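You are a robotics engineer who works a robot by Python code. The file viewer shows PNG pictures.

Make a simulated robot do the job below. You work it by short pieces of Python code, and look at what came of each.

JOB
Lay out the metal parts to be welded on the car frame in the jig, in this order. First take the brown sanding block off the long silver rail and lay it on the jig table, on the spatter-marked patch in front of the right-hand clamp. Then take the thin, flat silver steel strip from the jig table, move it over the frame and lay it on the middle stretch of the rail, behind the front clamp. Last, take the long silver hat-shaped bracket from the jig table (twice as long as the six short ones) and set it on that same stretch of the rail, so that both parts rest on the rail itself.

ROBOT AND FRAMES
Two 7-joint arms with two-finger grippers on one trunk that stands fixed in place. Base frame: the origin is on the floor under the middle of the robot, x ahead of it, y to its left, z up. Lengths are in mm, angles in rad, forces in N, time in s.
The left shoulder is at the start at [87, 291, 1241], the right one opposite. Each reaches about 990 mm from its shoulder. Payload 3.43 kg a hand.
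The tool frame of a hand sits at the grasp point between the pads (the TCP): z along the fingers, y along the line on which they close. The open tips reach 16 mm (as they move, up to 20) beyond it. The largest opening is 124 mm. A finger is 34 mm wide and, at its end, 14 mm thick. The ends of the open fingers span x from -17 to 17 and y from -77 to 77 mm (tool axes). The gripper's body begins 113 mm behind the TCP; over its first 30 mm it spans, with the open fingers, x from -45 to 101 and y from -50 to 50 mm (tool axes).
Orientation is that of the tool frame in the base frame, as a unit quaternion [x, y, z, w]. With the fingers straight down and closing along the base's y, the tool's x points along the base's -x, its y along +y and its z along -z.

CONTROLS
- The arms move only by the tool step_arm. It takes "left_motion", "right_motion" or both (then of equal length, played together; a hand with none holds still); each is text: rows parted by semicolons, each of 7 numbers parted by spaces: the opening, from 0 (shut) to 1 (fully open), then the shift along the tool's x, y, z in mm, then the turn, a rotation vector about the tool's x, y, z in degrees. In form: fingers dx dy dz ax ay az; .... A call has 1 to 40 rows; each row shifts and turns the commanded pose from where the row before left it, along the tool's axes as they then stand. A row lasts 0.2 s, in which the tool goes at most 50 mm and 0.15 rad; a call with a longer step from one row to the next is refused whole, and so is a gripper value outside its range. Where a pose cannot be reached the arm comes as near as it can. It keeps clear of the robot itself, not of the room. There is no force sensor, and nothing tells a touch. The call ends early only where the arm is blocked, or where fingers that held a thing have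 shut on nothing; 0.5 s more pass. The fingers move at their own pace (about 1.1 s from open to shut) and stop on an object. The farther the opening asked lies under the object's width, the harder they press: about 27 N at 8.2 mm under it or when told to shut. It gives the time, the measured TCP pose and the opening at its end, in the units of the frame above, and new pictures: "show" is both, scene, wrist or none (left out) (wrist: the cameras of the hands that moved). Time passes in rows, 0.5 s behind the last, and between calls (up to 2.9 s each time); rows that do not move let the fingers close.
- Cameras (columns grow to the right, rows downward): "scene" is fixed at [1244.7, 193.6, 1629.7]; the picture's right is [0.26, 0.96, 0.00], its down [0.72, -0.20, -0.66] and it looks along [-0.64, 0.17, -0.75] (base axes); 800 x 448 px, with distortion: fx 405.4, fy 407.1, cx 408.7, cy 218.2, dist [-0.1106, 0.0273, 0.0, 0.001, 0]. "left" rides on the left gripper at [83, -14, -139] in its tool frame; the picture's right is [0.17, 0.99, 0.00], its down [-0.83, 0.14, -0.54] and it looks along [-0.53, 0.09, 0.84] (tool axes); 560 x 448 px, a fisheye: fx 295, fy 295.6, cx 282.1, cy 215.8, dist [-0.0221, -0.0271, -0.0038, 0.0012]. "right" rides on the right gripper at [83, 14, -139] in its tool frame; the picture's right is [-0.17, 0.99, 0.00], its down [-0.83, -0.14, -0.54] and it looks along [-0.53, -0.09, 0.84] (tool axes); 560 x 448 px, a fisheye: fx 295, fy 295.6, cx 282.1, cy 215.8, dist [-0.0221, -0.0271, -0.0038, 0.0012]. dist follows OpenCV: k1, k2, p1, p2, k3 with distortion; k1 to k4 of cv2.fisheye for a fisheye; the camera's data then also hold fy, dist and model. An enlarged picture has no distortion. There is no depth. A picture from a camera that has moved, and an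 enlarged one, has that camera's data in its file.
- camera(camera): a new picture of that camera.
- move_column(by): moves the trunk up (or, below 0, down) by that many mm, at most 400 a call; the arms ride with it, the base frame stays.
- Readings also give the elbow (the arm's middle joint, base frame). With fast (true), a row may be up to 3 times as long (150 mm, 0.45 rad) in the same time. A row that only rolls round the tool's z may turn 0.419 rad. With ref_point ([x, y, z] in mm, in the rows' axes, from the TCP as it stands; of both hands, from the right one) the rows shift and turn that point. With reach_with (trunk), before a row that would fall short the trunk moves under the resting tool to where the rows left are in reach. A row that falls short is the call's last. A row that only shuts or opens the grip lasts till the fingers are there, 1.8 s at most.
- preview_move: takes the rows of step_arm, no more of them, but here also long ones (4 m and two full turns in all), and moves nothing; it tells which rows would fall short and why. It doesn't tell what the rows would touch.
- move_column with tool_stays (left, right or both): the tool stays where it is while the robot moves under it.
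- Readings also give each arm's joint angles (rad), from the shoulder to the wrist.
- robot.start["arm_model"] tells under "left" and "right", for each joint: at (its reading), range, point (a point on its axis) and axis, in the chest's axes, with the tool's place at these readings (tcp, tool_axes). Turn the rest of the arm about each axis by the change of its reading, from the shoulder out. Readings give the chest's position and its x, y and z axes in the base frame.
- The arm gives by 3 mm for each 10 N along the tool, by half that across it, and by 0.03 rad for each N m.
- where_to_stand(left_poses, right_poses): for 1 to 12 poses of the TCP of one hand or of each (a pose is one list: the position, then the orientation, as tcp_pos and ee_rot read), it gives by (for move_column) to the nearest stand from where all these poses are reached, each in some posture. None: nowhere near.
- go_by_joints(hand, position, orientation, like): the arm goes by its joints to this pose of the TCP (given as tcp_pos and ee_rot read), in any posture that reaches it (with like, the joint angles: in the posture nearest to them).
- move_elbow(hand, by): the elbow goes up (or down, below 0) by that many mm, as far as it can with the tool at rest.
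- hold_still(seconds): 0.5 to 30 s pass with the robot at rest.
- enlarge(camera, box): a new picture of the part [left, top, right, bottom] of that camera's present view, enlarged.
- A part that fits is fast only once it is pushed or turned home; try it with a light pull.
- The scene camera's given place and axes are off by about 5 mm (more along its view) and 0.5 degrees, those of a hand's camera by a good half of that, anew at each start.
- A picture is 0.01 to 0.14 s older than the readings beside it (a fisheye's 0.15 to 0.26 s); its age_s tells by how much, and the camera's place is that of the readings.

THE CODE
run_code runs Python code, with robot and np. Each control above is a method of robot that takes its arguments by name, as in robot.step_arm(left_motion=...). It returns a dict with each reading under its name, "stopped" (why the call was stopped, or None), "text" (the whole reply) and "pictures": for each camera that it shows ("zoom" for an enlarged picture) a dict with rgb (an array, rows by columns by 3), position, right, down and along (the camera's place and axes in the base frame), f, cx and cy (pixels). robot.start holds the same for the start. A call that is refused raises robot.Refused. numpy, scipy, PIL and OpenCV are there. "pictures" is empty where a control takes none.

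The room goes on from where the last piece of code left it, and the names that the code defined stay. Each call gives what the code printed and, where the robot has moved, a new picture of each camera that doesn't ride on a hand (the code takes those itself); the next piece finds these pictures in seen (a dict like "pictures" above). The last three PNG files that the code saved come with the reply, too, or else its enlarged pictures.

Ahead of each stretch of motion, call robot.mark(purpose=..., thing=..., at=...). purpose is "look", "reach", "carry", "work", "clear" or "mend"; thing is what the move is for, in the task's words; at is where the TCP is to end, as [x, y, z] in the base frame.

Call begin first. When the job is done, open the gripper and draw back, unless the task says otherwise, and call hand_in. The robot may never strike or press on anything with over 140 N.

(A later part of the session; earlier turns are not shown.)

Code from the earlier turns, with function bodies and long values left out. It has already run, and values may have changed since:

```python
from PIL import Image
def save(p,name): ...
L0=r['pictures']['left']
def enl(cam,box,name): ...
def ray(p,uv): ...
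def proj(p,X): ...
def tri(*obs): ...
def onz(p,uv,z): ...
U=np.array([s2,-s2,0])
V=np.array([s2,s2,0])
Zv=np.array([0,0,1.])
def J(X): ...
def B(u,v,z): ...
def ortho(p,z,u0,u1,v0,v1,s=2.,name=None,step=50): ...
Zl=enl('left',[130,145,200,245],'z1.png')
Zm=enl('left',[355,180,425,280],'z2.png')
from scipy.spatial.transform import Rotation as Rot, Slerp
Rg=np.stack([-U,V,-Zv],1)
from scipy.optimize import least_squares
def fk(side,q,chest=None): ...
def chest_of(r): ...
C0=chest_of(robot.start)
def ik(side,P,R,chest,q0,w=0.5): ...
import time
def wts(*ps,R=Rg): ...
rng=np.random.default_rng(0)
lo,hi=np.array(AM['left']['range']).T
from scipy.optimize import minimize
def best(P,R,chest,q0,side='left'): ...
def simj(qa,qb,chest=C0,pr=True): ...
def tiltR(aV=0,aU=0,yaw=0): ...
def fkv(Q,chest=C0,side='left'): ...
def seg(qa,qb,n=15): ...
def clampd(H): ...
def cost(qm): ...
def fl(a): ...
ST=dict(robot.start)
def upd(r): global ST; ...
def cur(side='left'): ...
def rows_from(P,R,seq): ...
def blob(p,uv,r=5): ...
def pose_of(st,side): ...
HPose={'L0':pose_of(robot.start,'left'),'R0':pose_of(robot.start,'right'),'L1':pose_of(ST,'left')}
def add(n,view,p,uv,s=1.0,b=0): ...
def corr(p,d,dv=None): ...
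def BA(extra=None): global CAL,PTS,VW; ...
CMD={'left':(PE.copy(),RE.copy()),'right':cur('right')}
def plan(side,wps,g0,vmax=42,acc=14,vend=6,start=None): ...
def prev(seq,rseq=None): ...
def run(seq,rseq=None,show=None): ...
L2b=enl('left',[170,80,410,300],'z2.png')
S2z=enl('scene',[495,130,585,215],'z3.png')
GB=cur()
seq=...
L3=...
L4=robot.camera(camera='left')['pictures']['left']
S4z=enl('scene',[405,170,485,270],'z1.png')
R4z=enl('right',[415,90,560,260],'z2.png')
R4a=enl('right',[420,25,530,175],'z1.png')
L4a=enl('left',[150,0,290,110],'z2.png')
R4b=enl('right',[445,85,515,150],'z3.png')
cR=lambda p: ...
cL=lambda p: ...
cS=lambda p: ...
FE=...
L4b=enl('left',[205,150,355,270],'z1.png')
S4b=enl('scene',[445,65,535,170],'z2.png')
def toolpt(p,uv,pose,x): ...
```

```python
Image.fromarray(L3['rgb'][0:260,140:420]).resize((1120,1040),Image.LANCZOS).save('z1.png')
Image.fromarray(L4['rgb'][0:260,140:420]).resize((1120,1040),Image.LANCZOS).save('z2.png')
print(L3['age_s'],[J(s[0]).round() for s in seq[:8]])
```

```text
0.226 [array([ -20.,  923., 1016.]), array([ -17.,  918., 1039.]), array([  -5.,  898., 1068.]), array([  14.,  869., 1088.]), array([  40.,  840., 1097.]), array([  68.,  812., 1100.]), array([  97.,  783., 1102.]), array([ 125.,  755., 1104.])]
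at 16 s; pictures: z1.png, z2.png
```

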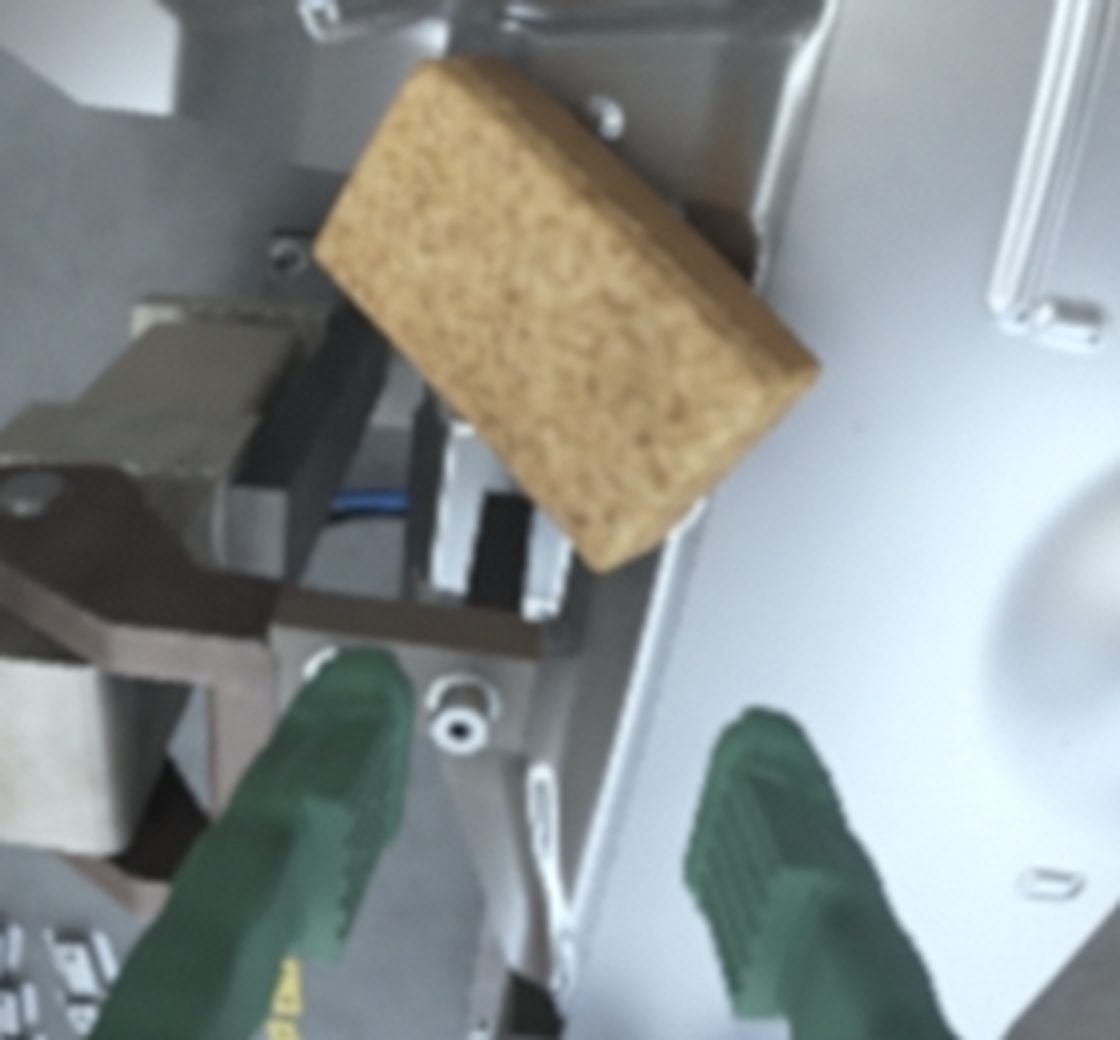

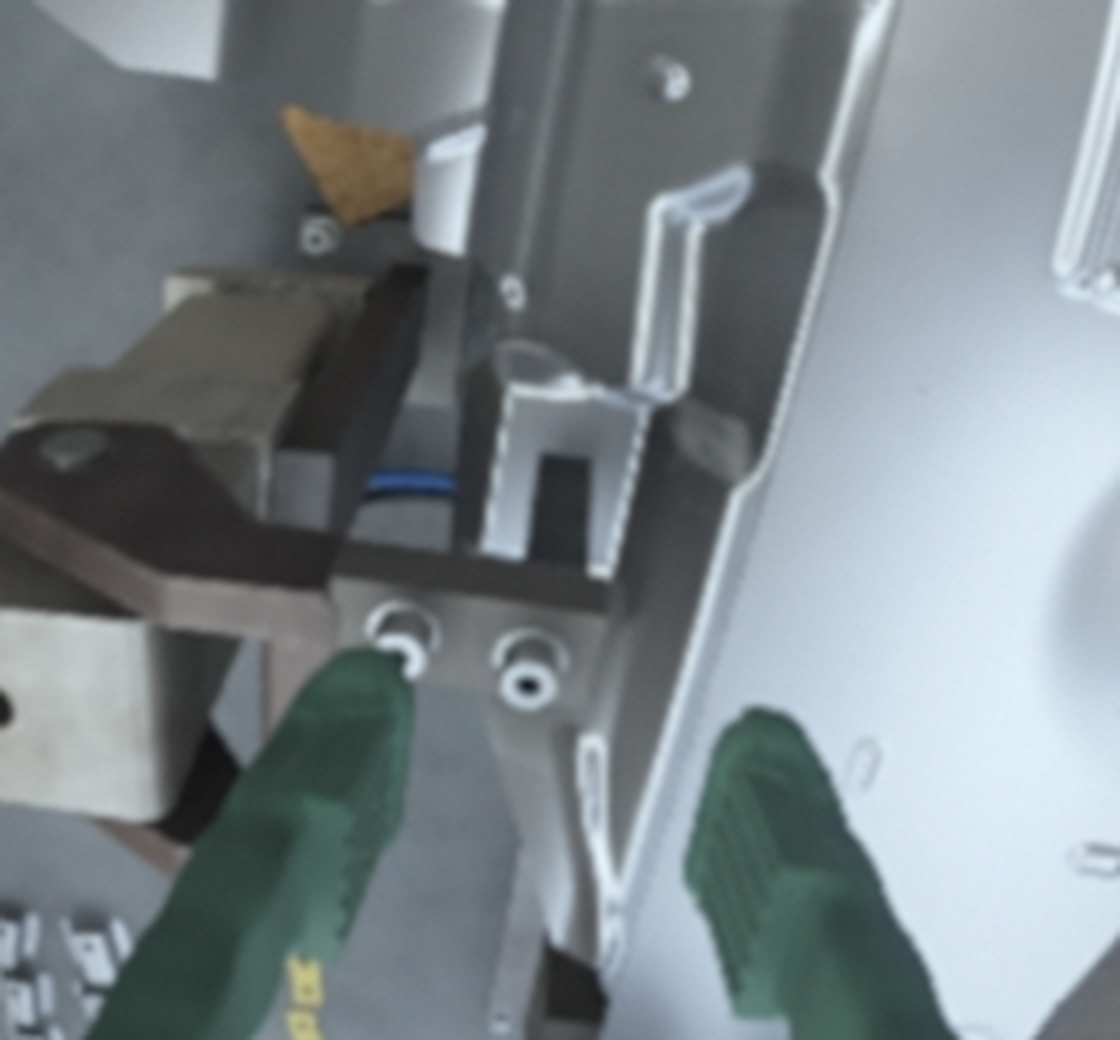

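```python
S4c=enl('scene',[440,0,560,130],'z1.png')
S4d=enl('scene',[160,0,290,90],'z2.png')
R4=robot.camera(camera='right')['pictures']['right']; Image.fromarray(R4['rgb']).resize((1120,896),Image.LANCZOS).save('z3.png')
```

```text
z1.png (448, 800, 3) {'position': [1244.7, 193.6, 1629.7], 'right': [0.2643, 0.9645, 0.0], 'down': [0.723, -0.1981, -0.6618], 'along': [-0.6383, 0.1749, -0.7497], 'f': 1305.1, 'cx': 94.6, 'cy': 732.4, 'age_s': 0.036}
z2.png (448, 800, 3) {'position': [1244.7, 193.6, 1629.7], 'right': [0.2643, 0.9645, 0.0], 'down': [0.723, -0.1981, -0.6618], 'along': [-0.6383, 0.1749, -0.7497], 'f': 1759.0, 'cx': 1244.1, 'cy': 1013.7, 'age_s': 0.036}
at 16 s; pictures: z1.png, z2.png, z3.png
```

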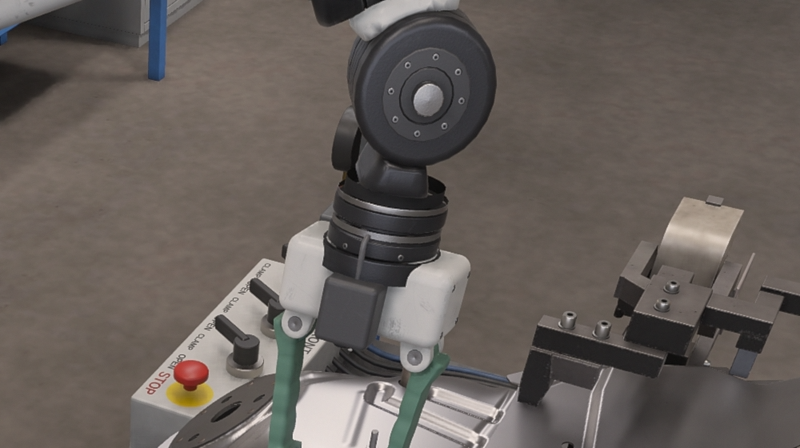

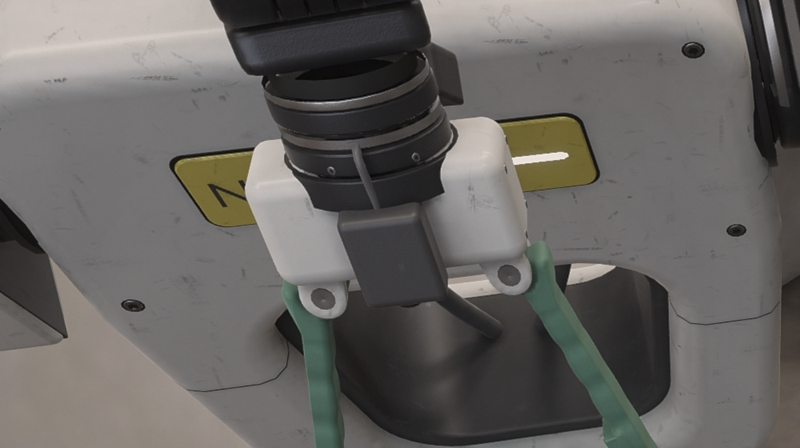

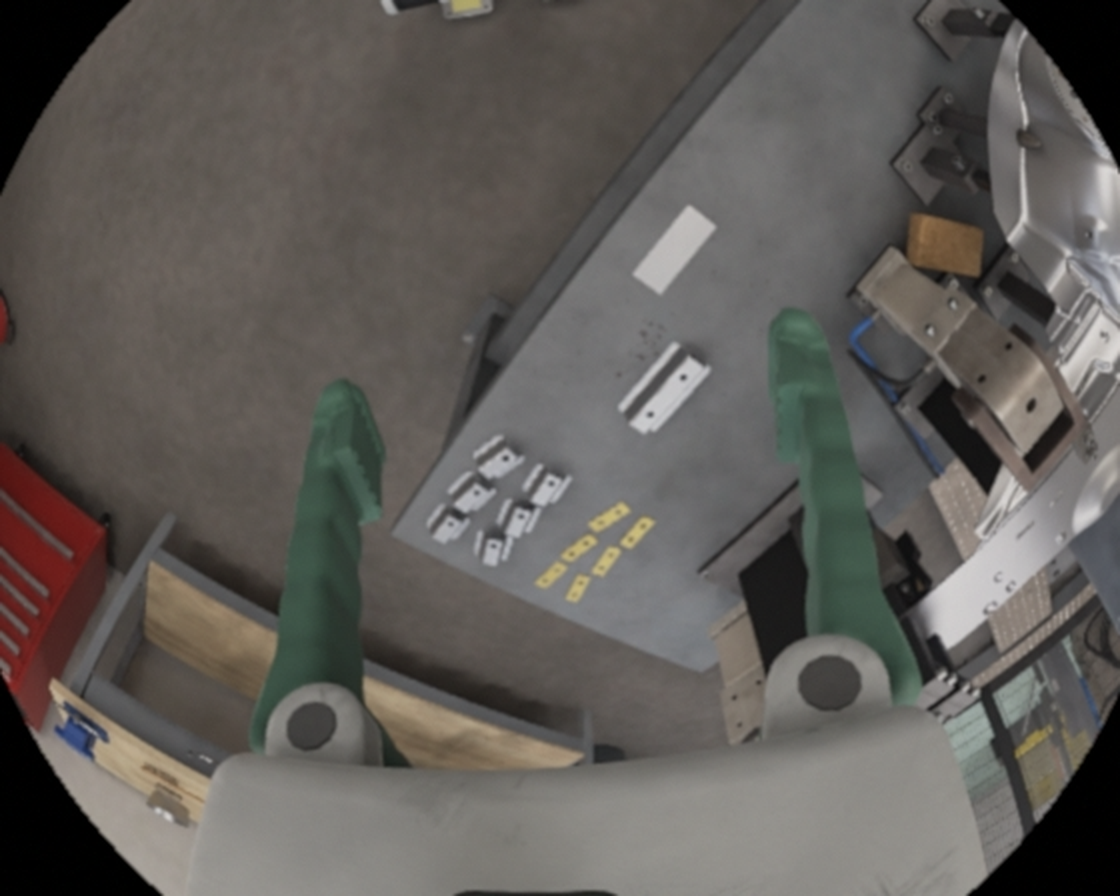

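```python
# block pose fit (jig coords)
MJ=np.stack([U,V,Zv])  # base->jig
def blkpts(x,L=110,W=62,H=29):
    Rb=Rot.from_rotvec(x[3:6]).as_matrix(); return lambda a,b,c: MJ.T@(x[:3]+Rb@np.array([a*W/2,b*L/2,c*H/2]))
def rayd(p,uv,X):
    o,d=ray(p,uv); return np.cross(X-o,d)
def lined(p,uv,X1,X2):
    o,d=ray(p,uv); n=np.cross(d,X2-X1); return (X1-o)@n/np.linalg.norm(n)
def fb(x):
    c=blkpts(x,109,61,28); r=[]
    for k,uv in [((-1,-1,1),(116,292)),((-1,1,1),(300,292)),((1,1,1),(261,408)),((1,-1,1),(84,408)),((-1,-1,-1),(84,291)),((1,-1,-1),(55,403))]: r+=list(rayd(cR(R4b),uv,c(*k)))
    for k,uv in [((-1,-1,1),(287,229)),((1,-1,1),(354,363))]: r+=list(rayd(cL(L4a),uv,c(*k)))
    for uv in [(376,235),(426,232)]: r.append(lined(cS(S4z),uv,c(-1,-1,1),c(-1,1,1)))
    for uv in [(371,303),(424,299)]: r.append(lined(cS(S4z),uv,c(1,-1,1),c(1,1,1)))
    for uv in [(370,324),(424,320)]: r.append(lined(cS(S4z),uv,c(1,-1,-1),c(1,1,-1)))
    return np.array(r)
s=least_squares(fb,[32,735,712,0,0,.6]); xb=s.x; print(xb,np.abs(s.fun).max()); c=blkpts(xb)
for k in [(a,b,cc) for cc in (1,-1) for b in (-1,1) for a in (-1,1)]: print(k,J(c(*k)))
Rblk=Rot.from_rotvec(xb[3:]).as_matrix(); print(Rblk.T)
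for uv in [(184,300),(184,320),(301,350),(301,372)]:
    o,d=ray(cS(S4z),uv); print('cyl',J(o+d*((162-o@U)/(d@U))))
for uv in [(21,373),(38,382),(171,441),(240,470)]:
    o,d=ray(cR(R4b),uv); print('cylR',J(o+d*((642-o@V)/(d@V))))
print([J(onz(cR(R4a),uv,857)).round() for uv in [(250,478),(240,452),(252,400),(285,335),(340,262),(400,195),(470,135)]])
```

```text
[ 33.89 732.55 715.62  -0.03  -0.12   0.62] 4.405486228825441
(-1, -1, 1) [ 39.07 669.72 730.51]
(1, -1, 1) [ 88.92 705.98 737.11]
(-1, 1, 1) [-24.81 758.94 722.9 ]
(1, 1, 1) [ 25.04 795.2  729.5 ]
(-1, -1, -1) [ 42.75 669.9  701.74]
(1, -1, -1) [ 92.6  706.16 708.35]
(-1, 1, -1) [-21.14 759.12 694.13]
(1, 1, -1) [ 28.72 795.38 700.74]
[[ 0.8   0.58  0.11]
 [-0.58  0.81 -0.07]
 [-0.13 -0.01  0.99]]
cyl [162.   641.41 776.77]
cyl [162.   640.73 756.91]
cyl [162.   721.5  778.62]
cyl [162.   721.96 757.35]
cylR [100.7 642.  761.8]
cylR [101.6  642.   779.35]
cylR [103.11 642.   884.06]
cylR [103.18 642.   924.87]
[array([  7., 689., 857.]), array([ -1., 641., 857.]), array([-41., 592., 857.]), array([-95., 558., 857.]), array([-157.,  543.,  857.]), array([-209.,  539.,  857.]), array([-258.,  549.,  857.])]
at 16 s; pictures: none, as the robot has not moved
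```

```python
from matplotlib.path import Path as MPath
def boxpts(x0,x1,y0,y1,z0,z1,s=9):
    ax=[np.linspace(a,b,max(2,int((b-a)/s)+1)) for a,b in ((x0,x1),(y0,y1),(z0,z1))]
    G=np.stack(np.meshgrid(*ax,indexing='ij'),-1); m=np.ones(G.shape[:3],bool); m[1:-1,1:-1,1:-1]=False; return G[m]
th=np.linspace(0,2*np.pi,20,endpoint=False)
ring=np.array([[38*np.cos(t),38*np.sin(t),z] for t in th for z in (-160,-175,-190,-205)])
sph=np.array([[62*np.cos(t)*np.cos(e),62*np.sin(t)*np.cos(e),-245+62*np.sin(e)] for t in th for e in np.linspace(-1.2,.7,7)])
BODY={'body':boxpts(-27,27,-51,51,-168,-113),'dbox':boxpts(-46,-20,-18,18,-160,-113),'ring':ring,'cam':boxpts(62,115,-36,8,-180,-124),'brk':boxpts(26,100,-30,15,-195,-158),'wrist':sph}
def fingers(gap):
    out={}
    for s in (-1,1):
        p=[]
        for t in np.linspace(0,1,15):
            z=-108+128*t; yi=30+(gap/2-30)*t; yo=52+(gap/2+14-52)*t
            for x in (-17,-8,0,8,17):
                for y in (yi,(yi+yo)/2,yo): p.append([x,s*y,z])
        out['f%+d'%s]=np.array(p)
    return out
TZ=694
OB={'cbase':(92,178,678,757,0,706),'cbolt':(94,110,682,698,0,716),'cyl':(101,163,640,722,756,1020),'cbolts':(110,156,630,642,888,905),'carm':(88,178,655,762,925,1018),'cbar':(74,106,750,822,990,1034),'cfoot':(82,106,790,812,930,995),'cpost':(116,154,720,750,0,960),
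'cable':(163,235,650,800,690,925),'s1base':(-72,19,608,680,0,706),'s1bolt':(-3,13,614,630,0,716),'s1post':(-43,-11,628,658,0,857),'pin':(-98,-72,607,633,0,900),'pinbase':(-117,-57,595,655,0,712),'s2base':(48,138,768,840,0,706),'s2post':(78,108,793,817,0,930),'s4':(-260,-150,520,600,0,857),
'table':(-800,825,412,1200,640,TZ),'rail':(-420,450,845,1020,940,976),'apron':(-280,60,748,850,895,965),'apron2':(60,260,785,850,895,965),'rclamp':(345,800,835,1010,690,1085),'lclamp':(-520,-260,850,1100,0,1085),'panel':(-750,-380,430,600,0,900)}
FL=np.array([(18,750),(12,684),(7,646),(-22,608),(-52,579),(-82,560),(-112,548),(-160,540),(-210,537),(-260,547),(-330,620),(-330,750)],float)
def polyd(p):
    a=FL;b=np.roll(FL,-1,0);d=b-a; t=np.clip(((p[:,None]-a)*d).sum(-1)/(d*d).sum(-1),0,1); dist=np.linalg.norm(p[:,None]-a-t[...,None]*d,axis=-1).min(1)
    cr=d[:,0]*(p[:,None,1]-a[:,1])-d[:,1]*(p[:,None,0]-a[:,0]); return np.where((cr<=0).all(1)|(cr>=0).all(1)|MPath(FL).contains_points(p),-dist,dist)
OBn=list(OB); OBa=np.array([OB[k] for k in OBn],float)
def sdf(p):
    c=(OBa[:,0::2]+OBa[:,1::2])/2;h=(OBa[:,1::2]-OBa[:,0::2])/2; q=np.abs(p[:,None]-c)-h
    d=np.linalg.norm(np.maximum(q,0),axis=-1)+np.minimum(q.max(-1),0)
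    q=np.stack([polyd(p[:,:2]),np.abs(p[:,2]-916)-64],1); df=np.linalg.norm(np.maximum(q,0),axis=-1)+np.minimum(q.max(-1),0)
    return np.c_[d,df]
OBn=OBn+['flange']
_hc={}
def clear(Pj,Rj,gap,detail=False):
    k=round(gap)
    if k not in _hc:
        parts={**BODY,**fingers(k)}; _hc[k]=(np.concatenate(list(parts.values())),np.concatenate([[n]*len(v) for n,v in parts.items()]))
    pts,lab=_hc[k]; d=sdf(Pj+pts@Rj.T)
    if detail:
        m=d.min(0); return [(OBn[i],str(lab[d[:,i].argmin()]),round(float(m[i]),1)) for i in np.argsort(m)[:6]]
    return d.min()
def Rdir(psi,theta,roll,cam):
    # psi: heading from +V toward -U ; theta: downward slope ; cam=+1 camera on top
    p,t=np.radians([psi,theta]); h=np.array([-np.sin(p),np.cos(p),0]); z=h*np.cos(t)-np.array([0,0,1])*np.sin(t); x=cam*(h*np.sin(t)+np.array([0,0,1])*np.cos(t))
    return np.stack([x,np.cross(z,x),z],1)@Rot.from_rotvec([0,0,np.radians(roll)]).as_matrix()
near=xb[:3]+Rblk@np.array([0,-55,0]); print(near)
for cam in (1,-1):
  for psi in (0,10,20,28,35):
    out=[]
    for theta in (10,15,20,25,30,35,40,45,50):
        bestc=(-99,)
        for roll in (-14,-7,0):
            for dz in (2,8):
                Pj=near+Rblk@np.array([0,6,dz]); cc=clear(Pj,Rdir(psi,theta,roll,cam),78)
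                if cc>bestc[0]: bestc=(cc,roll,dz)
        out.append('%d:%.0f(%d,%d)'%(theta,*bestc))
    print(cam,psi,' '.join(out))
```

```text
Traceback (most recent call last):
  File "code35", line 1, in <module>
    from matplotlib.path import Path as MPath
ModuleNotFoundError: No module named 'matplotlib'
at 16 s; pictures: none, as the robot has not moved
```

```python
def boxpts(x0,x1,y0,y1,z0,z1,s=9):
    ax=[np.linspace(a,b,max(2,int((b-a)/s)+1)) for a,b in ((x0,x1),(y0,y1),(z0,z1))]
    G=np.stack(np.meshgrid(*ax,indexing='ij'),-1); m=np.ones(G.shape[:3],bool); m[1:-1,1:-1,1:-1]=False; return G[m]
th=np.linspace(0,2*np.pi,20,endpoint=False)
ring=np.array([[38*np.cos(t),38*np.sin(t),z] for t in th for z in (-160,-175,-190,-205)])
sph=np.array([[62*np.cos(t)*np.cos(e),62*np.sin(t)*np.cos(e),-245+62*np.sin(e)] for t in th for e in np.linspace(-1.2,.7,7)])
BODY={'body':boxpts(-27,27,-51,51,-168,-113),'dbox':boxpts(-46,-20,-18,18,-160,-113),'ring':ring,'cam':boxpts(62,115,-36,8,-180,-124),'brk':boxpts(26,100,-30,15,-195,-158),'wrist':sph}
def fingers(gap):
    out={}
    for s in (-1,1):
        p=[]
        for t in np.linspace(0,1,15):
            z=-108+128*t; yi=30+(gap/2-30)*t; yo=52+(gap/2+14-52)*t
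            for x in (-17,-8,0,8,17):
                for y in (yi,(yi+yo)/2,yo): p.append([x,s*y,z])
        out['f%+d'%s]=np.array(p)
    return out
TZ=694
OB={'cbase':(92,178,678,757,0,706),'cbolt':(94,110,682,698,0,716),'cyl':(101,163,640,722,756,1020),'cbolts':(110,156,630,642,888,905),'carm':(88,178,655,762,925,1018),'cbar':(74,106,750,822,990,1034),'cfoot':(82,106,790,812,930,995),'cpost':(116,154,720,750,0,960),
'cable':(163,235,650,800,690,925),'s1base':(-72,19,608,680,0,706),'s1bolt':(-3,13,614,630,0,716),'s1post':(-43,-11,628,658,0,857),'pin':(-98,-72,607,633,0,900),'pinbase':(-117,-57,595,655,0,712),'s2base':(48,138,768,840,0,706),'s2post':(78,108,793,817,0,930),'s4':(-260,-150,520,600,0,857),
'table':(-800,825,412,1200,640,TZ),'rail':(-420,450,845,1020,940,976),'apron':(-280,60,748,850,895,965),'apron2':(60,260,785,850,895,965),'rclamp':(345,800,835,1010,690,1085),'lclamp':(-520,-260,850,1100,0,1085),'panel':(-750,-380,430,600,0,900)}
FL=np.array([(18,750),(12,684),(7,646),(-22,608),(-52,579),(-82,560),(-112,548),(-160,540),(-210,537),(-260,547),(-330,620),(-330,750)],float)
def polyd(p):
    a=FL;b=np.roll(FL,-1,0);d=b-a; t=np.clip(((p[:,None]-a)*d).sum(-1)/(d*d).sum(-1),0,1); dist=np.linalg.norm(p[:,None]-a-t[...,None]*d,axis=-1).min(1)
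    cr=d[:,0]*(p[:,None,1]-a[:,1])-d[:,1]*(p[:,None,0]-a[:,0]); return np.where((cr<=0).all(1)|(cr>=0).all(1),-dist,dist)
OBn=list(OB); OBa=np.array([OB[k] for k in OBn],float)
def sdf(p):
    c=(OBa[:,0::2]+OBa[:,1::2])/2;h=(OBa[:,1::2]-OBa[:,0::2])/2; q=np.abs(p[:,None]-c)-h
    d=np.linalg.norm(np.maximum(q,0),axis=-1)+np.minimum(q.max(-1),0)
    q=np.stack([polyd(p[:,:2]),np.abs(p[:,2]-916)-64],1); df=np.linalg.norm(np.maximum(q,0),axis=-1)+np.minimum(q.max(-1),0)
    return np.c_[d,df]
OBn=OBn+['flange']
_hc={}
def clear(Pj,Rj,gap,detail=False):
    k=round(gap)
    if k not in _hc:
        parts={**BODY,**fingers(k)}; _hc[k]=(np.concatenate(list(parts.values())),np.concatenate([[n]*len(v) for n,v in parts.items()]))
    pts,lab=_hc[k]; d=sdf(Pj+pts@Rj.T)
    if detail:
        m=d.min(0); return [(OBn[i],str(lab[d[:,i].argmin()]),round(float(m[i]),1)) for i in np.argsort(m)[:6]]
    return d.min()
def Rdir(psi,theta,roll,cam):
    # psi: heading from +V toward -U ; theta: downward slope ; cam=+1 camera on top
    p,t=np.radians([psi,theta]); h=np.array([-np.sin(p),np.cos(p),0]); z=h*np.cos(t)-np.array([0,0,1])*np.sin(t); x=cam*(h*np.sin(t)+np.array([0,0,1])*np.cos(t))
    return np.stack([x,np.cross(z,x),z],1)@Rot.from_rotvec([0,0,np.radians(roll)]).as_matrix()
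near=xb[:3]+Rblk@np.array([0,-55,0]); print(near)
for cam in (1,-1):
  for psi in (0,10,20,28,35):
    out=[]
    for theta in (10,15,20,25,30,35,40,45,50):
        bestc=(-99,)
        for roll in (-14,-7,0):
            for dz in (2,8,14):
                Pj=near+Rblk@np.array([0,6,dz]); cc=clear(Pj,Rdir(psi,theta,roll,cam),78)
                if cc>bestc[0]: bestc=(cc,roll,dz)
        out.append('%d:%.0f(%d,%d)'%(theta,*bestc))
    print(cam,psi,' '.join(out))
```

```text
[ 65.84 687.94 719.43]
1 0 10:-3(0,14) 15:-5(0,8) 20:-5(0,8) 25:-8(-14,2) 30:-9(-14,2) 35:-10(-14,2) 40:-11(-14,8) 45:-12(0,14) 50:-12(0,14)
1 10 10:-4(0,14) 15:-4(0,8) 20:-8(0,2) 25:-9(0,2) 30:-11(0,2) 35:-15(0,2) 40:-16(-14,2) 45:-18(-7,14) 50:-18(0,14)
1 20 10:-3(0,8) 15:-6(0,8) 20:-8(0,2) 25:-11(0,2) 30:-15(0,2) 35:-20(0,2) 40:-23(-7,14) 45:-24(0,14) 50:-24(0,14)
1 28 10:-3(0,8) 15:-7(0,2) 20:-9(0,2) 25:-14(0,2) 30:-20(0,2) 35:-25(0,2) 40:-27(-14,2) 45:-28(-14,2) 50:-30(-14,14)
1 35 10:-4(0,2) 15:-6(0,2) 20:-12(0,2) 25:-16(0,2) 30:-20(0,2) 35:-25(0,2) 40:-29(0,2) 45:-29(0,8) 50:-30(0,2)
-1 0 10:-27(0,8) 15:-26(0,8) 20:-25(-14,14) 25:-12(-14,14) 30:-9(-14,2) 35:-10(-14,2) 40:-11(-14,8) 45:-12(0,14) 50:-12(0,14)
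-1 10 10:-27(0,8) 15:-26(0,8) 20:-25(-14,14) 25:-15(-14,14) 30:-11(0,2) 35:-15(0,2) 40:-16(-14,2) 45:-18(-7,14) 50:-18(0,14)
-1 20 10:-27(0,8) 15:-26(0,8) 20:-25(-14,14) 25:-19(0,14) 30:-15(0,2) 35:-20(0,2) 40:-23(-7,14) 45:-24(0,14) 50:-24(0,14)
-1 28 10:-27(0,8) 15:-26(0,8) 20:-25(-14,14) 25:-19(0,8) 30:-20(0,2) 35:-25(0,2) 40:-27(-14,2) 45:-28(-14,2) 50:-30(-14,14)
-1 35 10:-27(0,8) 15:-26(0,8) 20:-26(0,2) 25:-20(0,8) 30:-20(0,2) 35:-25(0,2) 40:-29(0,2) 45:-29(0,8) 50:-30(0,2)
at 16 s; pictures: none, as the robot has not moved
```

```python
def blk_sdf(p):
    q=np.abs((p-xb[:3])@Rblk)-np.array([31,55,14.5]); return np.linalg.norm(np.maximum(q,0),axis=-1)+np.minimum(q.max(-1),0)
Dtop=J(c(1,-1,1))
def evalA(x,cam=1,pr=False):
    Pj=x[:3];Rj=Rdir(x[3],x[4],x[5],cam);gap=float(np.clip(x[6],60,124))
    cc=min(clear(Pj-Rj[:,2]*s,Rj,gap) for s in (0,35))
    F=np.concatenate(list(fingers(gap).values())); cb=blk_sdf(Pj+F@Rj.T).min()
    dt=Rj.T@(Dtop-Pj)
    if pr: print(x,'clear',round(cc,1),'block',round(cb,1),'D in tool',dt,clear(Pj,Rj,gap,True))
    return -min(cc,cb+2)+max(0,dt[2]-8)+max(0,-2-cam*dt[0])
for psi in (-20,-10,0,10,20,30):
    bs=None
    for k in range(3):
        x0=np.array([58,702,730,15,-7,85])+rng.normal(0,3,6)
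        s=minimize(lambda y:evalA(np.r_[y[:3],psi,y[3:]]),x0,method='Nelder-Mead',options={'maxfev':350,'initial_simplex':np.vstack([x0,x0+5*np.eye(6)])})
        if bs is None or s.fun<bs.fun: bs=s
    evalA(np.r_[bs.x[:3],psi,bs.x[3:]],pr=True)
for theta in (30,40,50):
  for psi in (0,10):
    for roll,cam in ((0,1),(0,-1),(90,1),(-90,1)):
        Rj=Rdir(psi,theta,roll,cam); F=np.concatenate(list(fingers(0).values()))@Rj.T; low=F[F[:,2]<F[:,2].min()+.5].mean(0)
        Pj=np.array([48,705,732])-low; print(theta,psi,roll,cam,Pj.round(),clear(Pj,Rj,0,True)[:3])
```

```text
[ 61.99 707.09 733.9  -20.     2.89  -8.21  82.94] clear -9.1 block -11.2 D in tool [-0.09 25.94  7.99] [('table', 'wrist', -9.1), ('s1post', 'f-1', -8.6), ('cyl', 'f+1', -3.3), ('s1base', 'body', -0.4), ('s1bolt', 'f-1', 1.7), ('flange', 'cam', 2.4)]
[ 51.59 710.99 730.49 -10.     9.83  -2.63  89.04] clear -6.7 block -10.1 D in tool [ 5.05 37.91  0.39] [('s1post', 'f-1', -5.2), ('cyl', 'f+1', 0.8), ('cbolt', 'f+1', 1.3), ('cpost', 'f+1', 3.3), ('cbase', 'f+1', 6.4), ('flange', 'cam', 6.6)]
[ 46.52 702.86 728.41   0.    17.42  -6.97  85.5 ] clear 0.6 block -1.4 D in tool [ 4.02 43.22  0.37] [('cyl', 'f+1', 1.7), ('s1post', 'f-1', 1.9), ('cbolt', 'f+1', 3.5), ('s1base', 'f-1', 4.9), ('cbase', 'f+1', 5.4), ('table', 'f-1', 5.8)]
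[ 60.47 695.14 733.96  10.     5.26   1.73  89.59] clear 0.5 block 0.3 D in tool [ 4.56 29.78  5.41] [('cyl', 'f+1', 0.5), ('cbolt', 'f+1', 0.5), ('table', 'wrist', 0.5), ('cpost', 'f+1', 0.7), ('cbase', 'f+1', 7.4), ('s1bolt', 'f-1', 8.1)]
[ 49.07 703.76 732.69  20.     5.47   2.3  101.66] clear 0.1 block 5.4 D in tool [  4.83  38.04 -11.91] [('cyl', 'f+1', 0.1), ('table', 'wrist', 0.1), ('cbolt', 'f+1', 0.2), ('cbase', 'f+1', 5.3), ('cpost', 'f+1', 5.8), ('s1bolt', 'f-1', 7.7)]
[ 63.92 696.7  726.75  30.     7.07   0.61  85.64] clear 0.8 block 4.9 D in tool [10.01 26.19 -5.71] [('cbolt', 'f+1', 0.8), ('cyl', 'f+1', 0.8), ('table', 'dbox', 0.8), ('cpost', 'f+1', 0.8), ('cbase', 'f+1', 0.8), ('s1base', 'f-1', 3.1)]
30 0 0 1 [ 48. 696. 757.] [('flange', 'cam', 4.9), ('cyl', 'f+1', 10.5), ('s1post', 'f-1', 12.5)]
30 0 0 -1 [ 48. 696. 757.] [('cyl', 'f-1', 10.5), ('s1post', 'f+1', 12.5), ('flange', 'body', 20.0)]
30 0 90 1 [ 48. 695. 754.] [('flange', 'body', 25.5), ('s1post', 'dbox', 25.7), ('cyl', 'body', 31.4)]
30 0 -90 1 [ 48. 695. 754.] [('flange', 'brk', 12.9), ('pin', 'cam', 16.5), ('cyl', 'body', 31.4)]
30 10 0 1 [ 50. 696. 757.] [('cyl', 'f+1', -2.4), ('flange', 'cam', 16.5), ('carm', 'cam', 23.8)]
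30 10 0 -1 [ 50. 696. 757.] [('cyl', 'f-1', -2.4), ('table', 'cam', 25.1), ('s1post', 'f+1', 27.8)]
30 10 90 1 [ 50. 695. 754.] [('cyl', 'cam', 15.9), ('cable', 'cam', 23.2), ('cbolt', 'f+1', 33.1)]
30 10 -90 1 [ 50. 695. 754.] [('cyl', 'body', 16.8), ('flange', 'cam', 29.1), ('cbolt', 'f-1', 33.1)]
40 0 0 1 [ 48. 701. 758.] [('flange', 'cam', 0.6), ('cyl', 'f+1', 5.6), ('s1post', 'f-1', 7.0)]
40 0 0 -1 [ 48. 701. 758.] [('flange', 'body', 1.2), ('cyl', 'f-1', 5.6), ('s1post', 'f+1', 7.0)]
40 0 90 1 [ 48. 699. 756.] [('cyl', 'cam', 13.2), ('s1post', 'dbox', 13.7), ('flange', 'dbox', 13.8)]
40 0 -90 1 [ 48. 699. 756.] [('flange', 'cam', -9.1), ('pin', 'cam', 5.0), ('cyl', 'dbox', 17.8)]
40 10 0 1 [ 49. 701. 758.] [('cyl', 'f+1', -5.4), ('flange', 'cam', 6.3), ('carm', 'brk', 16.5)]
40 10 0 -1 [ 49. 701. 758.] [('cyl', 'f-1', -5.4), ('flange', 'body', 16.4), ('cbolts', 'body', 21.0)]
40 10 90 1 [ 49. 699. 756.] [('cyl', 'cam', -4.3), ('cable', 'cam', 2.0), ('cbolts', 'cam', 10.0)]
40 10 -90 1 [ 49. 699. 756.] [('flange', 'cam', 4.6), ('cyl', 'dbox', 7.1), ('cbolts', 'body', 21.3)]
50 0 0 1 [ 48. 705. 758.] [('flange', 'body', -10.2), ('cyl', 'f+1', 1.0), ('s1post', 'f-1', 7.0)]
50 0 0 -1 [ 48. 705. 758.] [('flange', 'body', -10.2), ('cyl', 'f-1', 1.0), ('s1post', 'f+1', 7.0)]
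50 0 90 1 [ 48. 703. 756.] [('cyl', 'cam', -10.7), ('cbolts', 'cam', -2.7), ('flange', 'dbox', -2.5)]
50 0 -90 1 [ 48. 703. 756.] [('flange', 'cam', -29.3), ('s1post', 'cam', -0.5), ('pin', 'cam', 5.0)]
50 10 0 1 [ 48. 705. 758.] [('cyl', 'f+1', -9.2), ('flange', 'cam', -3.0), ('cbolts', 'body', -2.3)]
50 10 0 -1 [ 48. 705. 758.] [('cyl', 'f-1', -9.2), ('cbolts', 'body', -2.3), ('flange', 'body', 0.3)]
50 10 90 1 [ 48. 703. 756.] [('cyl', 'cam', -24.2), ('cable', 'cam', -9.7), ('cbolts', 'brk', -5.5)]
50 10 -90 1 [ 48. 703. 756.] [('flange', 'cam', -12.8), ('cyl', 'dbox', -4.1), ('cbolts', 'dbox', 5.2)]
at 16 s; pictures: none, as the robot has not moved
```

```python
def tipoff(Rj):
    F=np.concatenate(list(fingers(0).values()))@Rj.T; return F[F[:,2]<F[:,2].min()+.5].mean(0)
for theta in (24,27,30,33):
  for psi in (0,5,8):
    Rj=Rdir(psi,theta,-90,1); Pj=np.array([52,706,730])-tipoff(Rj); print(theta,psi,Pj.round(),clear(Pj,Rj,0,True)[:4])
RD=MJ.T@Rdir(5,30,-90,1); print(MJ@RD)
def mid(Ra,Rb_,t): return Ra@Rot.from_rotvec(t*Rot.from_matrix(Ra.T@Rb_).as_rotvec()).as_matrix()
R0_=CMD['left'][1]
seq=plan('left',[(B(70,690,1100),mid(R0_,RD,.08),.25),(B(75,560,1050),mid(R0_,RD,.25),.1),(B(75,530,920),mid(R0_,RD,.55),0),(B(66,560,810),mid(R0_,RD,.88),0),(B(60,610,775),RD,0)],.35,vmax=38)
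def track(seq,pr=True,every=1):
    q=np.array(ST['left_joint angles']); ch=chest_of(ST)
    for i,(P,R,g) in enumerate(seq):
        q,e=ik('left',P,R,ch,q); pts=fk('left',q,ch)[2]
        arm=np.array([J(pts[3]+(pts[4]-pts[3])*t) for t in np.linspace(0,1,8)])
        if pr and (i%every==0 or i==len(seq)-1): print(J(P).round(),q,round(e,1),'el',pts[3].round(),'w',pts[5].round(),'armclr',round(sdf(arm).min()-65),clear(J(P),MJ@R,g*124,True)[0])
track(seq); prev(seq)
```

```text
24 0 [ 52. 693. 751.] [('pin', 'cam', 25.3), ('cbolt', 'f-1', 29.3), ('s1base', 'f-1', 31.7), ('cyl', 'f+1', 32.0)]
24 5 [ 53. 693. 751.] [('cyl', 'f+1', 26.1), ('cbolt', 'f-1', 28.6), ('s1base', 'f-1', 32.4), ('cbase', 'f-1', 33.3)]
24 8 [ 54. 694. 751.] [('cyl', 'f+1', 22.3), ('cbolt', 'f-1', 27.7), ('s1base', 'f-1', 32.8), ('cbase', 'f-1', 33.4)]
27 0 [ 52. 695. 752.] [('pin', 'cam', 21.3), ('flange', 'brk', 23.4), ('cbolt', 'f-1', 29.5), ('cyl', 'body', 31.8)]
27 5 [ 53. 695. 752.] [('cyl', 'body', 24.9), ('cbolt', 'f-1', 28.9), ('flange', 'cam', 32.4), ('s1base', 'f-1', 33.2)]
27 8 [ 54. 695. 752.] [('cyl', 'body', 20.9), ('cbolt', 'f-1', 28.5), ('cbase', 'f-1', 33.4), ('s1base', 'f-1', 33.7)]
30 0 [ 52. 696. 752.] [('flange', 'brk', 15.1), ('pin', 'cam', 17.2), ('cyl', 'body', 27.6), ('cbolt', 'f-1', 29.7)]
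30 5 [ 53. 696. 752.] [('cyl', 'body', 20.5), ('flange', 'cam', 24.2), ('cbolt', 'f-1', 29.2), ('pin', 'cam', 31.1)]
30 8 [ 53. 696. 752.] [('cyl', 'body', 16.2), ('flange', 'cam', 28.9), ('cbolt', 'f-1', 28.9), ('cbase', 'f-1', 33.4)]
33 0 [ 52. 697. 753.] [('flange', 'cam', 7.1), ('pin', 'cam', 13.3), ('cyl', 'body', 24.2), ('cbolt', 'f-1', 29.7)]
33 5 [ 53. 697. 753.] [('flange', 'cam', 16.1), ('cyl', 'body', 17.2), ('pin', 'cam', 27.1), ('cbolt', 'f-1', 29.5)]
33 8 [ 53. 697. 753.] [('cyl', 'body', 13.0), ('flange', 'cam', 20.7), ('cbolt', 'f-1', 29.2), ('cbolts', 'body', 30.1)]
[[-1.   -0.04 -0.08]
 [-0.09  0.5   0.86]
 [ 0.    0.87 -0.5 ]]
[  75.  795. 1103.] [ 2.81  0.95 -2.16  1.4  -1.44  0.45  1.2 ] 0.0 el [ 287.  586. 1385.] w [ 579.  542. 1343.] armclr 315 ('cbar', 'f-1', 46.7)
[  73.  770. 1102.] [ 2.83  0.99 -2.13  1.54 -1.45  0.41  1.29] 0.0 el [ 273.  597. 1382.] w [ 558.  522. 1342.] armclr 314 ('cbar', 'f-1', 46.9)
[  71.  732. 1102.] [ 2.88  1.04 -2.11  1.74 -1.45  0.36  1.44] 0.0 el [ 255.  608. 1381.] w [ 526.  491. 1342.] armclr 316 ('cbar', 'f+1', 47.9)
[  70.  694. 1100.] [ 2.92  1.07 -2.1   1.92 -1.45  0.32  1.6 ] 0.0 el [ 244.  613. 1381.] w [ 494.  458. 1340.] armclr 319 ('cbar', 'f+1', 54.0)
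[  71.  657. 1096.] [ 2.94  1.07 -2.07  2.08 -1.44  0.29  1.76] 0.0 el [ 239.  614. 1383.] w [ 463.  424. 1335.] armclr 322 ('cyl', 'f-1', 57.2)
[  72.  620. 1086.] [ 2.94  1.05 -2.05  2.24 -1.43  0.25  1.93] 0.0 el [ 243.  610. 1389.] w [ 434.  389. 1324.] armclr 326 ('cyl', 'f+1', 51.8)
[  74.  586. 1071.] [ 2.92  1.   -2.04  2.38 -1.4   0.2   2.12] 0.0 el [ 256.  598. 1399.] w [ 405.  353. 1307.] armclr 328 ('cyl', 'f+1', 48.3)
[  75.  558. 1046.] [ 2.95  0.87 -2.14  2.49 -1.31  0.1   2.33] 5.5 el [ 280.  566. 1429.] w [ 383.  318. 1281.] armclr 318 ('cyl', 'f+1', 60.0)
[  75.  544. 1011.] [ 2.95  0.65 -2.34  2.49 -1.16 -0.03  2.46] 24.0 el [ 318.  504. 1464.] w [ 386.  288. 1241.] armclr 289 ('cyl', 'f+1', 73.5)
[ 75. 535. 974.] [ 2.92  0.35 -2.55  2.49 -0.97 -0.19  2.64] 32.2 el [ 360.  404. 1488.] w [ 381.  259. 1194.] armclr 263 ('cyl', 'f+1', 82.2)
[ 75. 531. 936.] [ 2.74  0.16 -2.55  2.49 -1.06 -0.34  2.89] 30.4 el [ 411.  332. 1446.] w [ 363.  234. 1141.] armclr 248 ('cbolts', 'f+1', 82.1)
[ 75. 531. 899.] [ 2.59  0.14 -2.55  2.49 -1.19 -0.48  2.98] 30.5 el [ 439.  327. 1394.] w [ 349.  240. 1105.] armclr 231 ('cbolts', 'f+1', 77.3)
[ 72. 539. 862.] [ 2.37  0.22 -2.45  2.37 -1.45 -0.53  2.98] 50.8 el [ 460.  353. 1315.] w [ 361.  236. 1060.] armclr 186 ('cbolts', 'f+1', 76.3)
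[ 68. 551. 828.] [ 2.27  0.14 -2.53  2.23 -1.45 -0.56  2.98] 66.3 el [ 470.  324. 1276.] w [ 374.  230. 1010.] armclr 158 ('cyl', 'f+1', 66.0)
[ 64. 570. 799.] [ 2.2   0.12 -2.55  2.1  -1.45 -0.55  2.98] 79.4 el [ 472.  317. 1249.] w [389. 223. 979.] armclr 139 ('cyl', 'f+1', 49.7)
[ 62. 591. 784.] [ 2.15  0.17 -2.55  2.03 -1.45 -0.62  2.95] 86.4 el [ 469.  338. 1229.] w [399. 237. 958.] armclr 112 ('cyl', 'f+1', 33.8)
[ 61. 605. 777.] [ 2.1   0.23 -2.55  1.97 -1.45 -0.7   2.88] 88.0 el [ 465.  359. 1212.] w [405. 255. 940.] armclr 89 ('cyl', 'f+1', 27.4)
[ 60. 610. 775.] [ 2.09  0.25 -2.55  1.95 -1.45 -0.73  2.86] 88.0 el [ 464.  366. 1206.] w [407. 261. 933.] armclr 81 ('cyl', 'f+1', 26.5)
18 rows: left hand would fall short: row 9, 10, 11, 12, 13, 14, 15 (row 9: joint 1, 4 at its end (1 is at the shoulder); short by 38.0 mm and 0.087 rad; another posture of the arm reaches the last pose; with reach_with the robot looks for a place from which the rows are in reach)
at 16 s; pictures: scene
```

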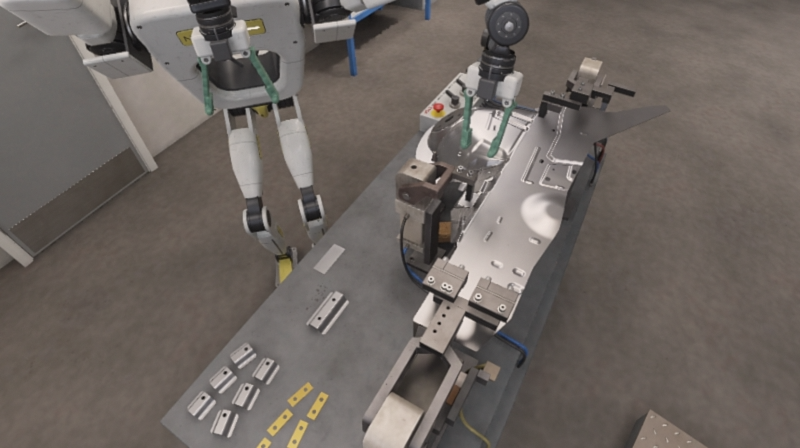

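```python
def ikf(P,R,q0,chest,it=60,mg=.02):
    q=np.clip(np.array(q0,float),lo+mg,hi-mg)
    for k in range(it):
        Q=np.vstack([q,q+1e-5*np.eye(7)]); p,Rr,_=fkv(Q,chest)
        E=np.c_[p-P,300*Rot.from_matrix(Rr@R.T).as_rotvec()]; e=E[0]
        if np.linalg.norm(e)<.05: break
        Jm=(E[1:]-e).T/1e-5; free=np.ones(7,bool)
        for _ in range(3):
            Jf=Jm*free; dq=-Jf.T@np.linalg.solve(Jf@Jf.T+25*np.eye(6),e)
            bad=((q<=lo+mg+1e-9)&(dq<0))|((q>=hi-mg-1e-9)&(dq>0))
            if not bad.any(): break
            free&=~bad
        dq*=min(1,.4/max(np.abs(dq).max(),1e-9)); q=np.clip(q+dq,lo+mg,hi-mg)
    return q,np.linalg.norm(e)
def allik(P,R,n=80,chest=C0):
    S=[]
    for k in range(n):
        q,e=ikf(P,R,rng.uniform(lo,hi),chest)
        if e<.5: S.append(q)
    S.sort(key=lambda q:q[0]); return S
def margin(q): return np.minimum(q-lo,hi-q).min(-1)
for nm_,Pj,Rj in [('drag start',(53,696,752),Rdir(5,30,-90,1)),('drag end',(60,550,745),Rdir(5,30,-90,1)),('drag end steep',(70,550,745),Rdir(10,60,-90,1)),('vertical',(75,540,760),MJ@Rg)]:
    print(nm_); S=allik(MJ.T@np.array(Pj),MJ.T@Rj)
    for q in S[::max(1,len(S)//9)]: print('  ',q,round(margin(q),2),fk('left',q,C0)[2][3].round())
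```

```text
drag start
   [ 0.43 -0.15 -0.05  1.86  1.03 -0.5  -1.85] 0.25 [ 74. 231. 859.]
   [ 0.44 -0.31  0.11  1.88  0.86 -0.43 -1.93] 0.1 [ 79. 179. 871.]
   [ 0.44 -0.34  0.15  1.88  0.82 -0.42 -1.95] 0.06 [ 81. 167. 875.]
   [ 0.44 -0.35  0.17  1.88  0.81 -0.41 -1.96] 0.05 [ 82. 163. 876.]
   [ 0.45 -0.38  0.2   1.89  0.78 -0.4  -1.97] 0.02 [ 84. 155. 879.]
   [ 0.45  0.06 -0.28  1.84  1.25 -0.61 -1.74] 0.22 [ 83. 304. 855.]
   [ 0.52  0.23 -0.49  1.81  1.44 -0.73 -1.66] 0.02 [104. 363. 862.]
   [ 0.94  0.73 -0.9   1.83 -1.29 -1.86  1.42] 0.14 [221. 530. 969.]
   [ 1.28  0.9  -1.53  1.91 -0.41 -1.75  0.97] 0.25 [ 265.  572. 1045.]
drag end
   [ 0.13 -0.38 -0.21  2.    1.03 -0.21 -1.9 ] 0.02 [-26. 141. 902.]
   [ 0.13 -0.38 -0.21  2.    1.03 -0.21 -1.9 ] 0.02 [-26. 142. 902.]
   [ 0.14 -0.37 -0.23  2.    1.05 -0.21 -1.89] 0.04 [-25. 147. 900.]
   [ 0.16 -0.28 -0.31  1.99  1.16 -0.25 -1.86] 0.12 [-21. 176. 888.]
   [ 0.17 -0.25 -0.34  1.99  1.21 -0.26 -1.85] 0.16 [-19. 187. 884.]
   [ 0.21 -0.15 -0.44  1.98  1.33 -0.31 -1.82] 0.13 [ -9. 219. 873.]
   [ 0.24 -0.1  -0.49  1.97  1.4  -0.33 -1.81] 0.06 [ -1. 237. 868.]
   [ 0.24 -0.1  -0.5   1.97  1.41 -0.34 -1.81] 0.06 [ -1. 238. 868.]
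   [ 0.25 -0.09 -0.51  1.97  1.42 -0.34 -1.8 ] 0.04 [  2. 243. 867.]
drag end steep
   [ 0.44  0.28 -0.19  2.15 -0.81 -1.9   0.4 ] 0.11 [ 81. 390. 867.]
   [ 0.46 -0.04  0.12  2.12 -1.38 -1.99  0.54] 0.02 [ 86. 279. 855.]
   [ 0.48  0.45 -0.39  2.16 -0.46 -1.87  0.29] 0.13 [ 95. 446. 887.]
   [ 0.55  0.57 -0.58  2.17 -0.17 -1.86  0.2 ] 0.14 [115. 484. 907.]
   [ 0.92  0.79 -1.22  2.16  0.6  -1.88 -0.04] 0.12 [205. 543. 973.]
   [ 1.3   0.79 -1.77  2.14  1.11 -1.94 -0.19] 0.07 [ 284.  541. 1023.]
   [ 1.5   0.72 -2.06  2.12  1.38 -1.99 -0.25] 0.02 [ 329.  524. 1051.]
   [ 2.05  0.34 -2.37  2.11 -1.42 -0.65  2.89] 0.04 [ 454.  399. 1195.]
   [ 2.06  0.34 -2.37  2.11 -1.41 -0.65  2.89] 0.05 [ 454.  398. 1196.]
   [ 2.09  0.3  -2.43  2.12 -1.36 -0.63  2.9 ] 0.1 [ 459.  386. 1207.]
   [ 2.12  0.27 -2.47  2.12 -1.31 -0.62  2.91] 0.09 [ 462.  375. 1216.]
vertical
   [-1.13  2.27  1.14  2.06 -1.15 -0.29  1.93] 0.02 [ 353.  567. 1200.]
   [-0.81  2.46  0.63  2.09 -0.78 -0.21  2.02] 0.11 [ 395.  519. 1282.]
   [-0.76  2.52  0.53  2.09 -0.68 -0.19  2.05] 0.04 [ 405.  501. 1299.]
   [-0.74  2.55  0.49  2.09 -0.65 -0.18  2.06] 0.02 [ 408.  494. 1305.]
   [-0.74  2.55  0.49  2.09 -0.65 -0.18  2.06] 0.02 [ 408.  494. 1305.]
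   [ 1.65  0.91 -1.49  2.04 -1.43 -0.38  1.87] 0.03 [ 320.  576. 1127.]
   [ 1.68  0.91 -1.53  2.04 -1.41 -0.37  1.88] 0.06 [ 323.  576. 1133.]
   [ 1.81  0.91 -1.71  2.05 -1.31 -0.34  1.89] 0.15 [ 334.  575. 1158.]
   [ 2.17  0.8  -2.24  2.07 -0.99 -0.25  1.97] 0.32 [ 372.  551. 1237.]
at 16 s; pictures: none, as the robot has not moved
```

```python
def ikbest(P,R,q0,chest=C0):
    q,e=ikf(P,R,q0,chest,it=40)
    if e>.5: return None,-1
    m=margin(q)
    for mg in (.08,.14,.2,.3):
        if m>=mg: continue
        q2,e=ikf(P,R,q,chest,it=25,mg=mg)
        if e>.5: break
        q,m=q2,margin(q2)
    return q,m
t=time.time(); found=[]
for psi in (-30,-22,-15,-8,0,8,16):
  for theta in (25,30,35,40,45,50,55,60):
    opts=[]
    for roll in range(-180,180,15):
        Rj=Rdir(psi,theta,roll,1); Pj=np.array([57,700,733])-tipoff(Rj); cc=clear(Pj,Rj,0)
        if cc>9: opts.append((cc,roll,Pj,Rj))
    if not opts: continue
    cc,roll,Pj,Rj=max(opts,key=lambda o:o[0])
    bq,bm=None,-1
    for rr in (-90,0,90,180):
        q,m=ikbest(MJ.T@Pj,MJ.T@Rdir(psi,theta,rr,1),[1.9,.6,-2.3,1.9,-1.2,-.9,0])
        if m>bm: bq,bm,br=q,m,rr
    print(psi,theta,[(o[1],round(o[0])) for o in sorted(opts,key=lambda o:-o[0])[:5]],None if bq is None else (br,bq,round(bm,2),fk('left',bq,C0)[2][3].round()))
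print(time.time()-t)
```

```text
-22 25 [(75, 10)] (-90, array([ 0.51,  0.8 , -0.95,  1.95,  1.16, -0.76, -1.06]), np.float64(0.31), array([ 96., 550., 954.]))
-15 25 [(90, 18), (75, 14), (-120, 13), (60, 13)] (-90, array([ 1.75,  0.77, -2.27,  1.95, -0.93, -1.7 ,  1.77]), np.float64(0.3), array([ 352.,  542., 1117.]))
-15 30 [(75, 13), (90, 12)] (0, array([ 1.72,  0.8 , -2.1 ,  1.96, -1.17, -1.59,  0.29]), np.float64(0.3), array([ 345.,  548., 1114.]))
-15 35 [(75, 11)] (0, array([ 1.86,  0.76, -2.25,  1.99, -1.17, -1.43,  0.38]), np.float64(0.3), array([ 369.,  537., 1148.]))
-8 25 [(90, 26), (105, 18), (120, 15), (-135, 14), (45, 14)] (-90, array([ 1.78,  0.79, -2.37,  1.96, -0.2 , -1.71,  1.18]), np.float64(0.2), array([ 350.,  548., 1125.]))
-8 30 [(90, 22), (120, 14), (-105, 14), (75, 14), (-120, 13)] (-90, array([ 1.75,  0.87, -2.25,  2.  , -0.24, -1.62,  1.1 ]), np.float64(0.32), array([ 328.,  570., 1128.]))
-8 35 [(90, 15), (-105, 13), (75, 13), (135, 11), (-120, 10)] (-90, array([ 1.59,  0.97, -1.91,  2.01, -0.54, -1.53,  1.15]), np.float64(0.47), array([ 291.,  591., 1111.]))
-8 40 [(90, 11)] (-90, array([ 1.41,  0.97, -1.53,  2.  , -1.06, -1.44,  1.42]), np.float64(0.41), array([ 272.,  591., 1084.]))
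0 25 [(105, 30), (-90, 26), (90, 26), (120, 17), (15, 12)] (-90, array([ 1.43,  0.89, -1.79,  1.94, -0.55, -1.8 ,  1.22]), np.float64(0.21), array([ 288.,  570., 1066.]))
0 30 [(90, 26), (105, 24), (-90, 18), (120, 15), (15, 11)] (-90, array([ 1.52,  0.91, -1.92,  1.96, -0.13, -1.71,  0.87]), np.float64(0.3), array([ 296.,  575., 1085.]))
0 35 [(90, 21), (105, 15), (120, 14)] (-90, array([ 1.01,  0.84, -1.  ,  1.93, -1.17, -1.7 ,  1.32]), np.float64(0.3), array([ 226.,  559., 1000.]))
0 40 [(90, 17), (120, 9)] (0, array([ 2.04,  0.41, -2.54,  1.92, -1.44, -0.98,  1.13]), np.float64(0.02), array([ 443.,  428., 1187.]))
8 25 [(105, 20), (90, 18), (-90, 18)] (-90, array([ 1.4 ,  0.85, -1.79,  1.9 , -0.15, -1.87,  0.91]), np.float64(0.14), array([ 291.,  560., 1055.]))
8 30 [(105, 20), (-90, 18), (90, 18)] (-90, array([ 1.21,  0.9 , -1.46,  1.93, -0.35, -1.81,  0.91]), np.float64(0.2), array([ 254.,  572., 1036.]))
8 35 [(105, 12), (90, 10), (-90, 10)] (-90, array([ 0.85,  0.76, -0.76,  1.92, -1.05, -1.81,  1.13]), np.float64(0.2), array([196., 540., 967.]))
16 25 [(-75, 11), (105, 11)] (-90, array([ 1.04,  0.75, -1.15,  1.81, -0.65, -1.99,  1.08]), np.float64(0.02), array([241., 531., 981.]))
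16 30 [(-75, 10), (105, 10)] None
5.527221202850342
at 16 s; pictures: none, as the robot has not moved
```

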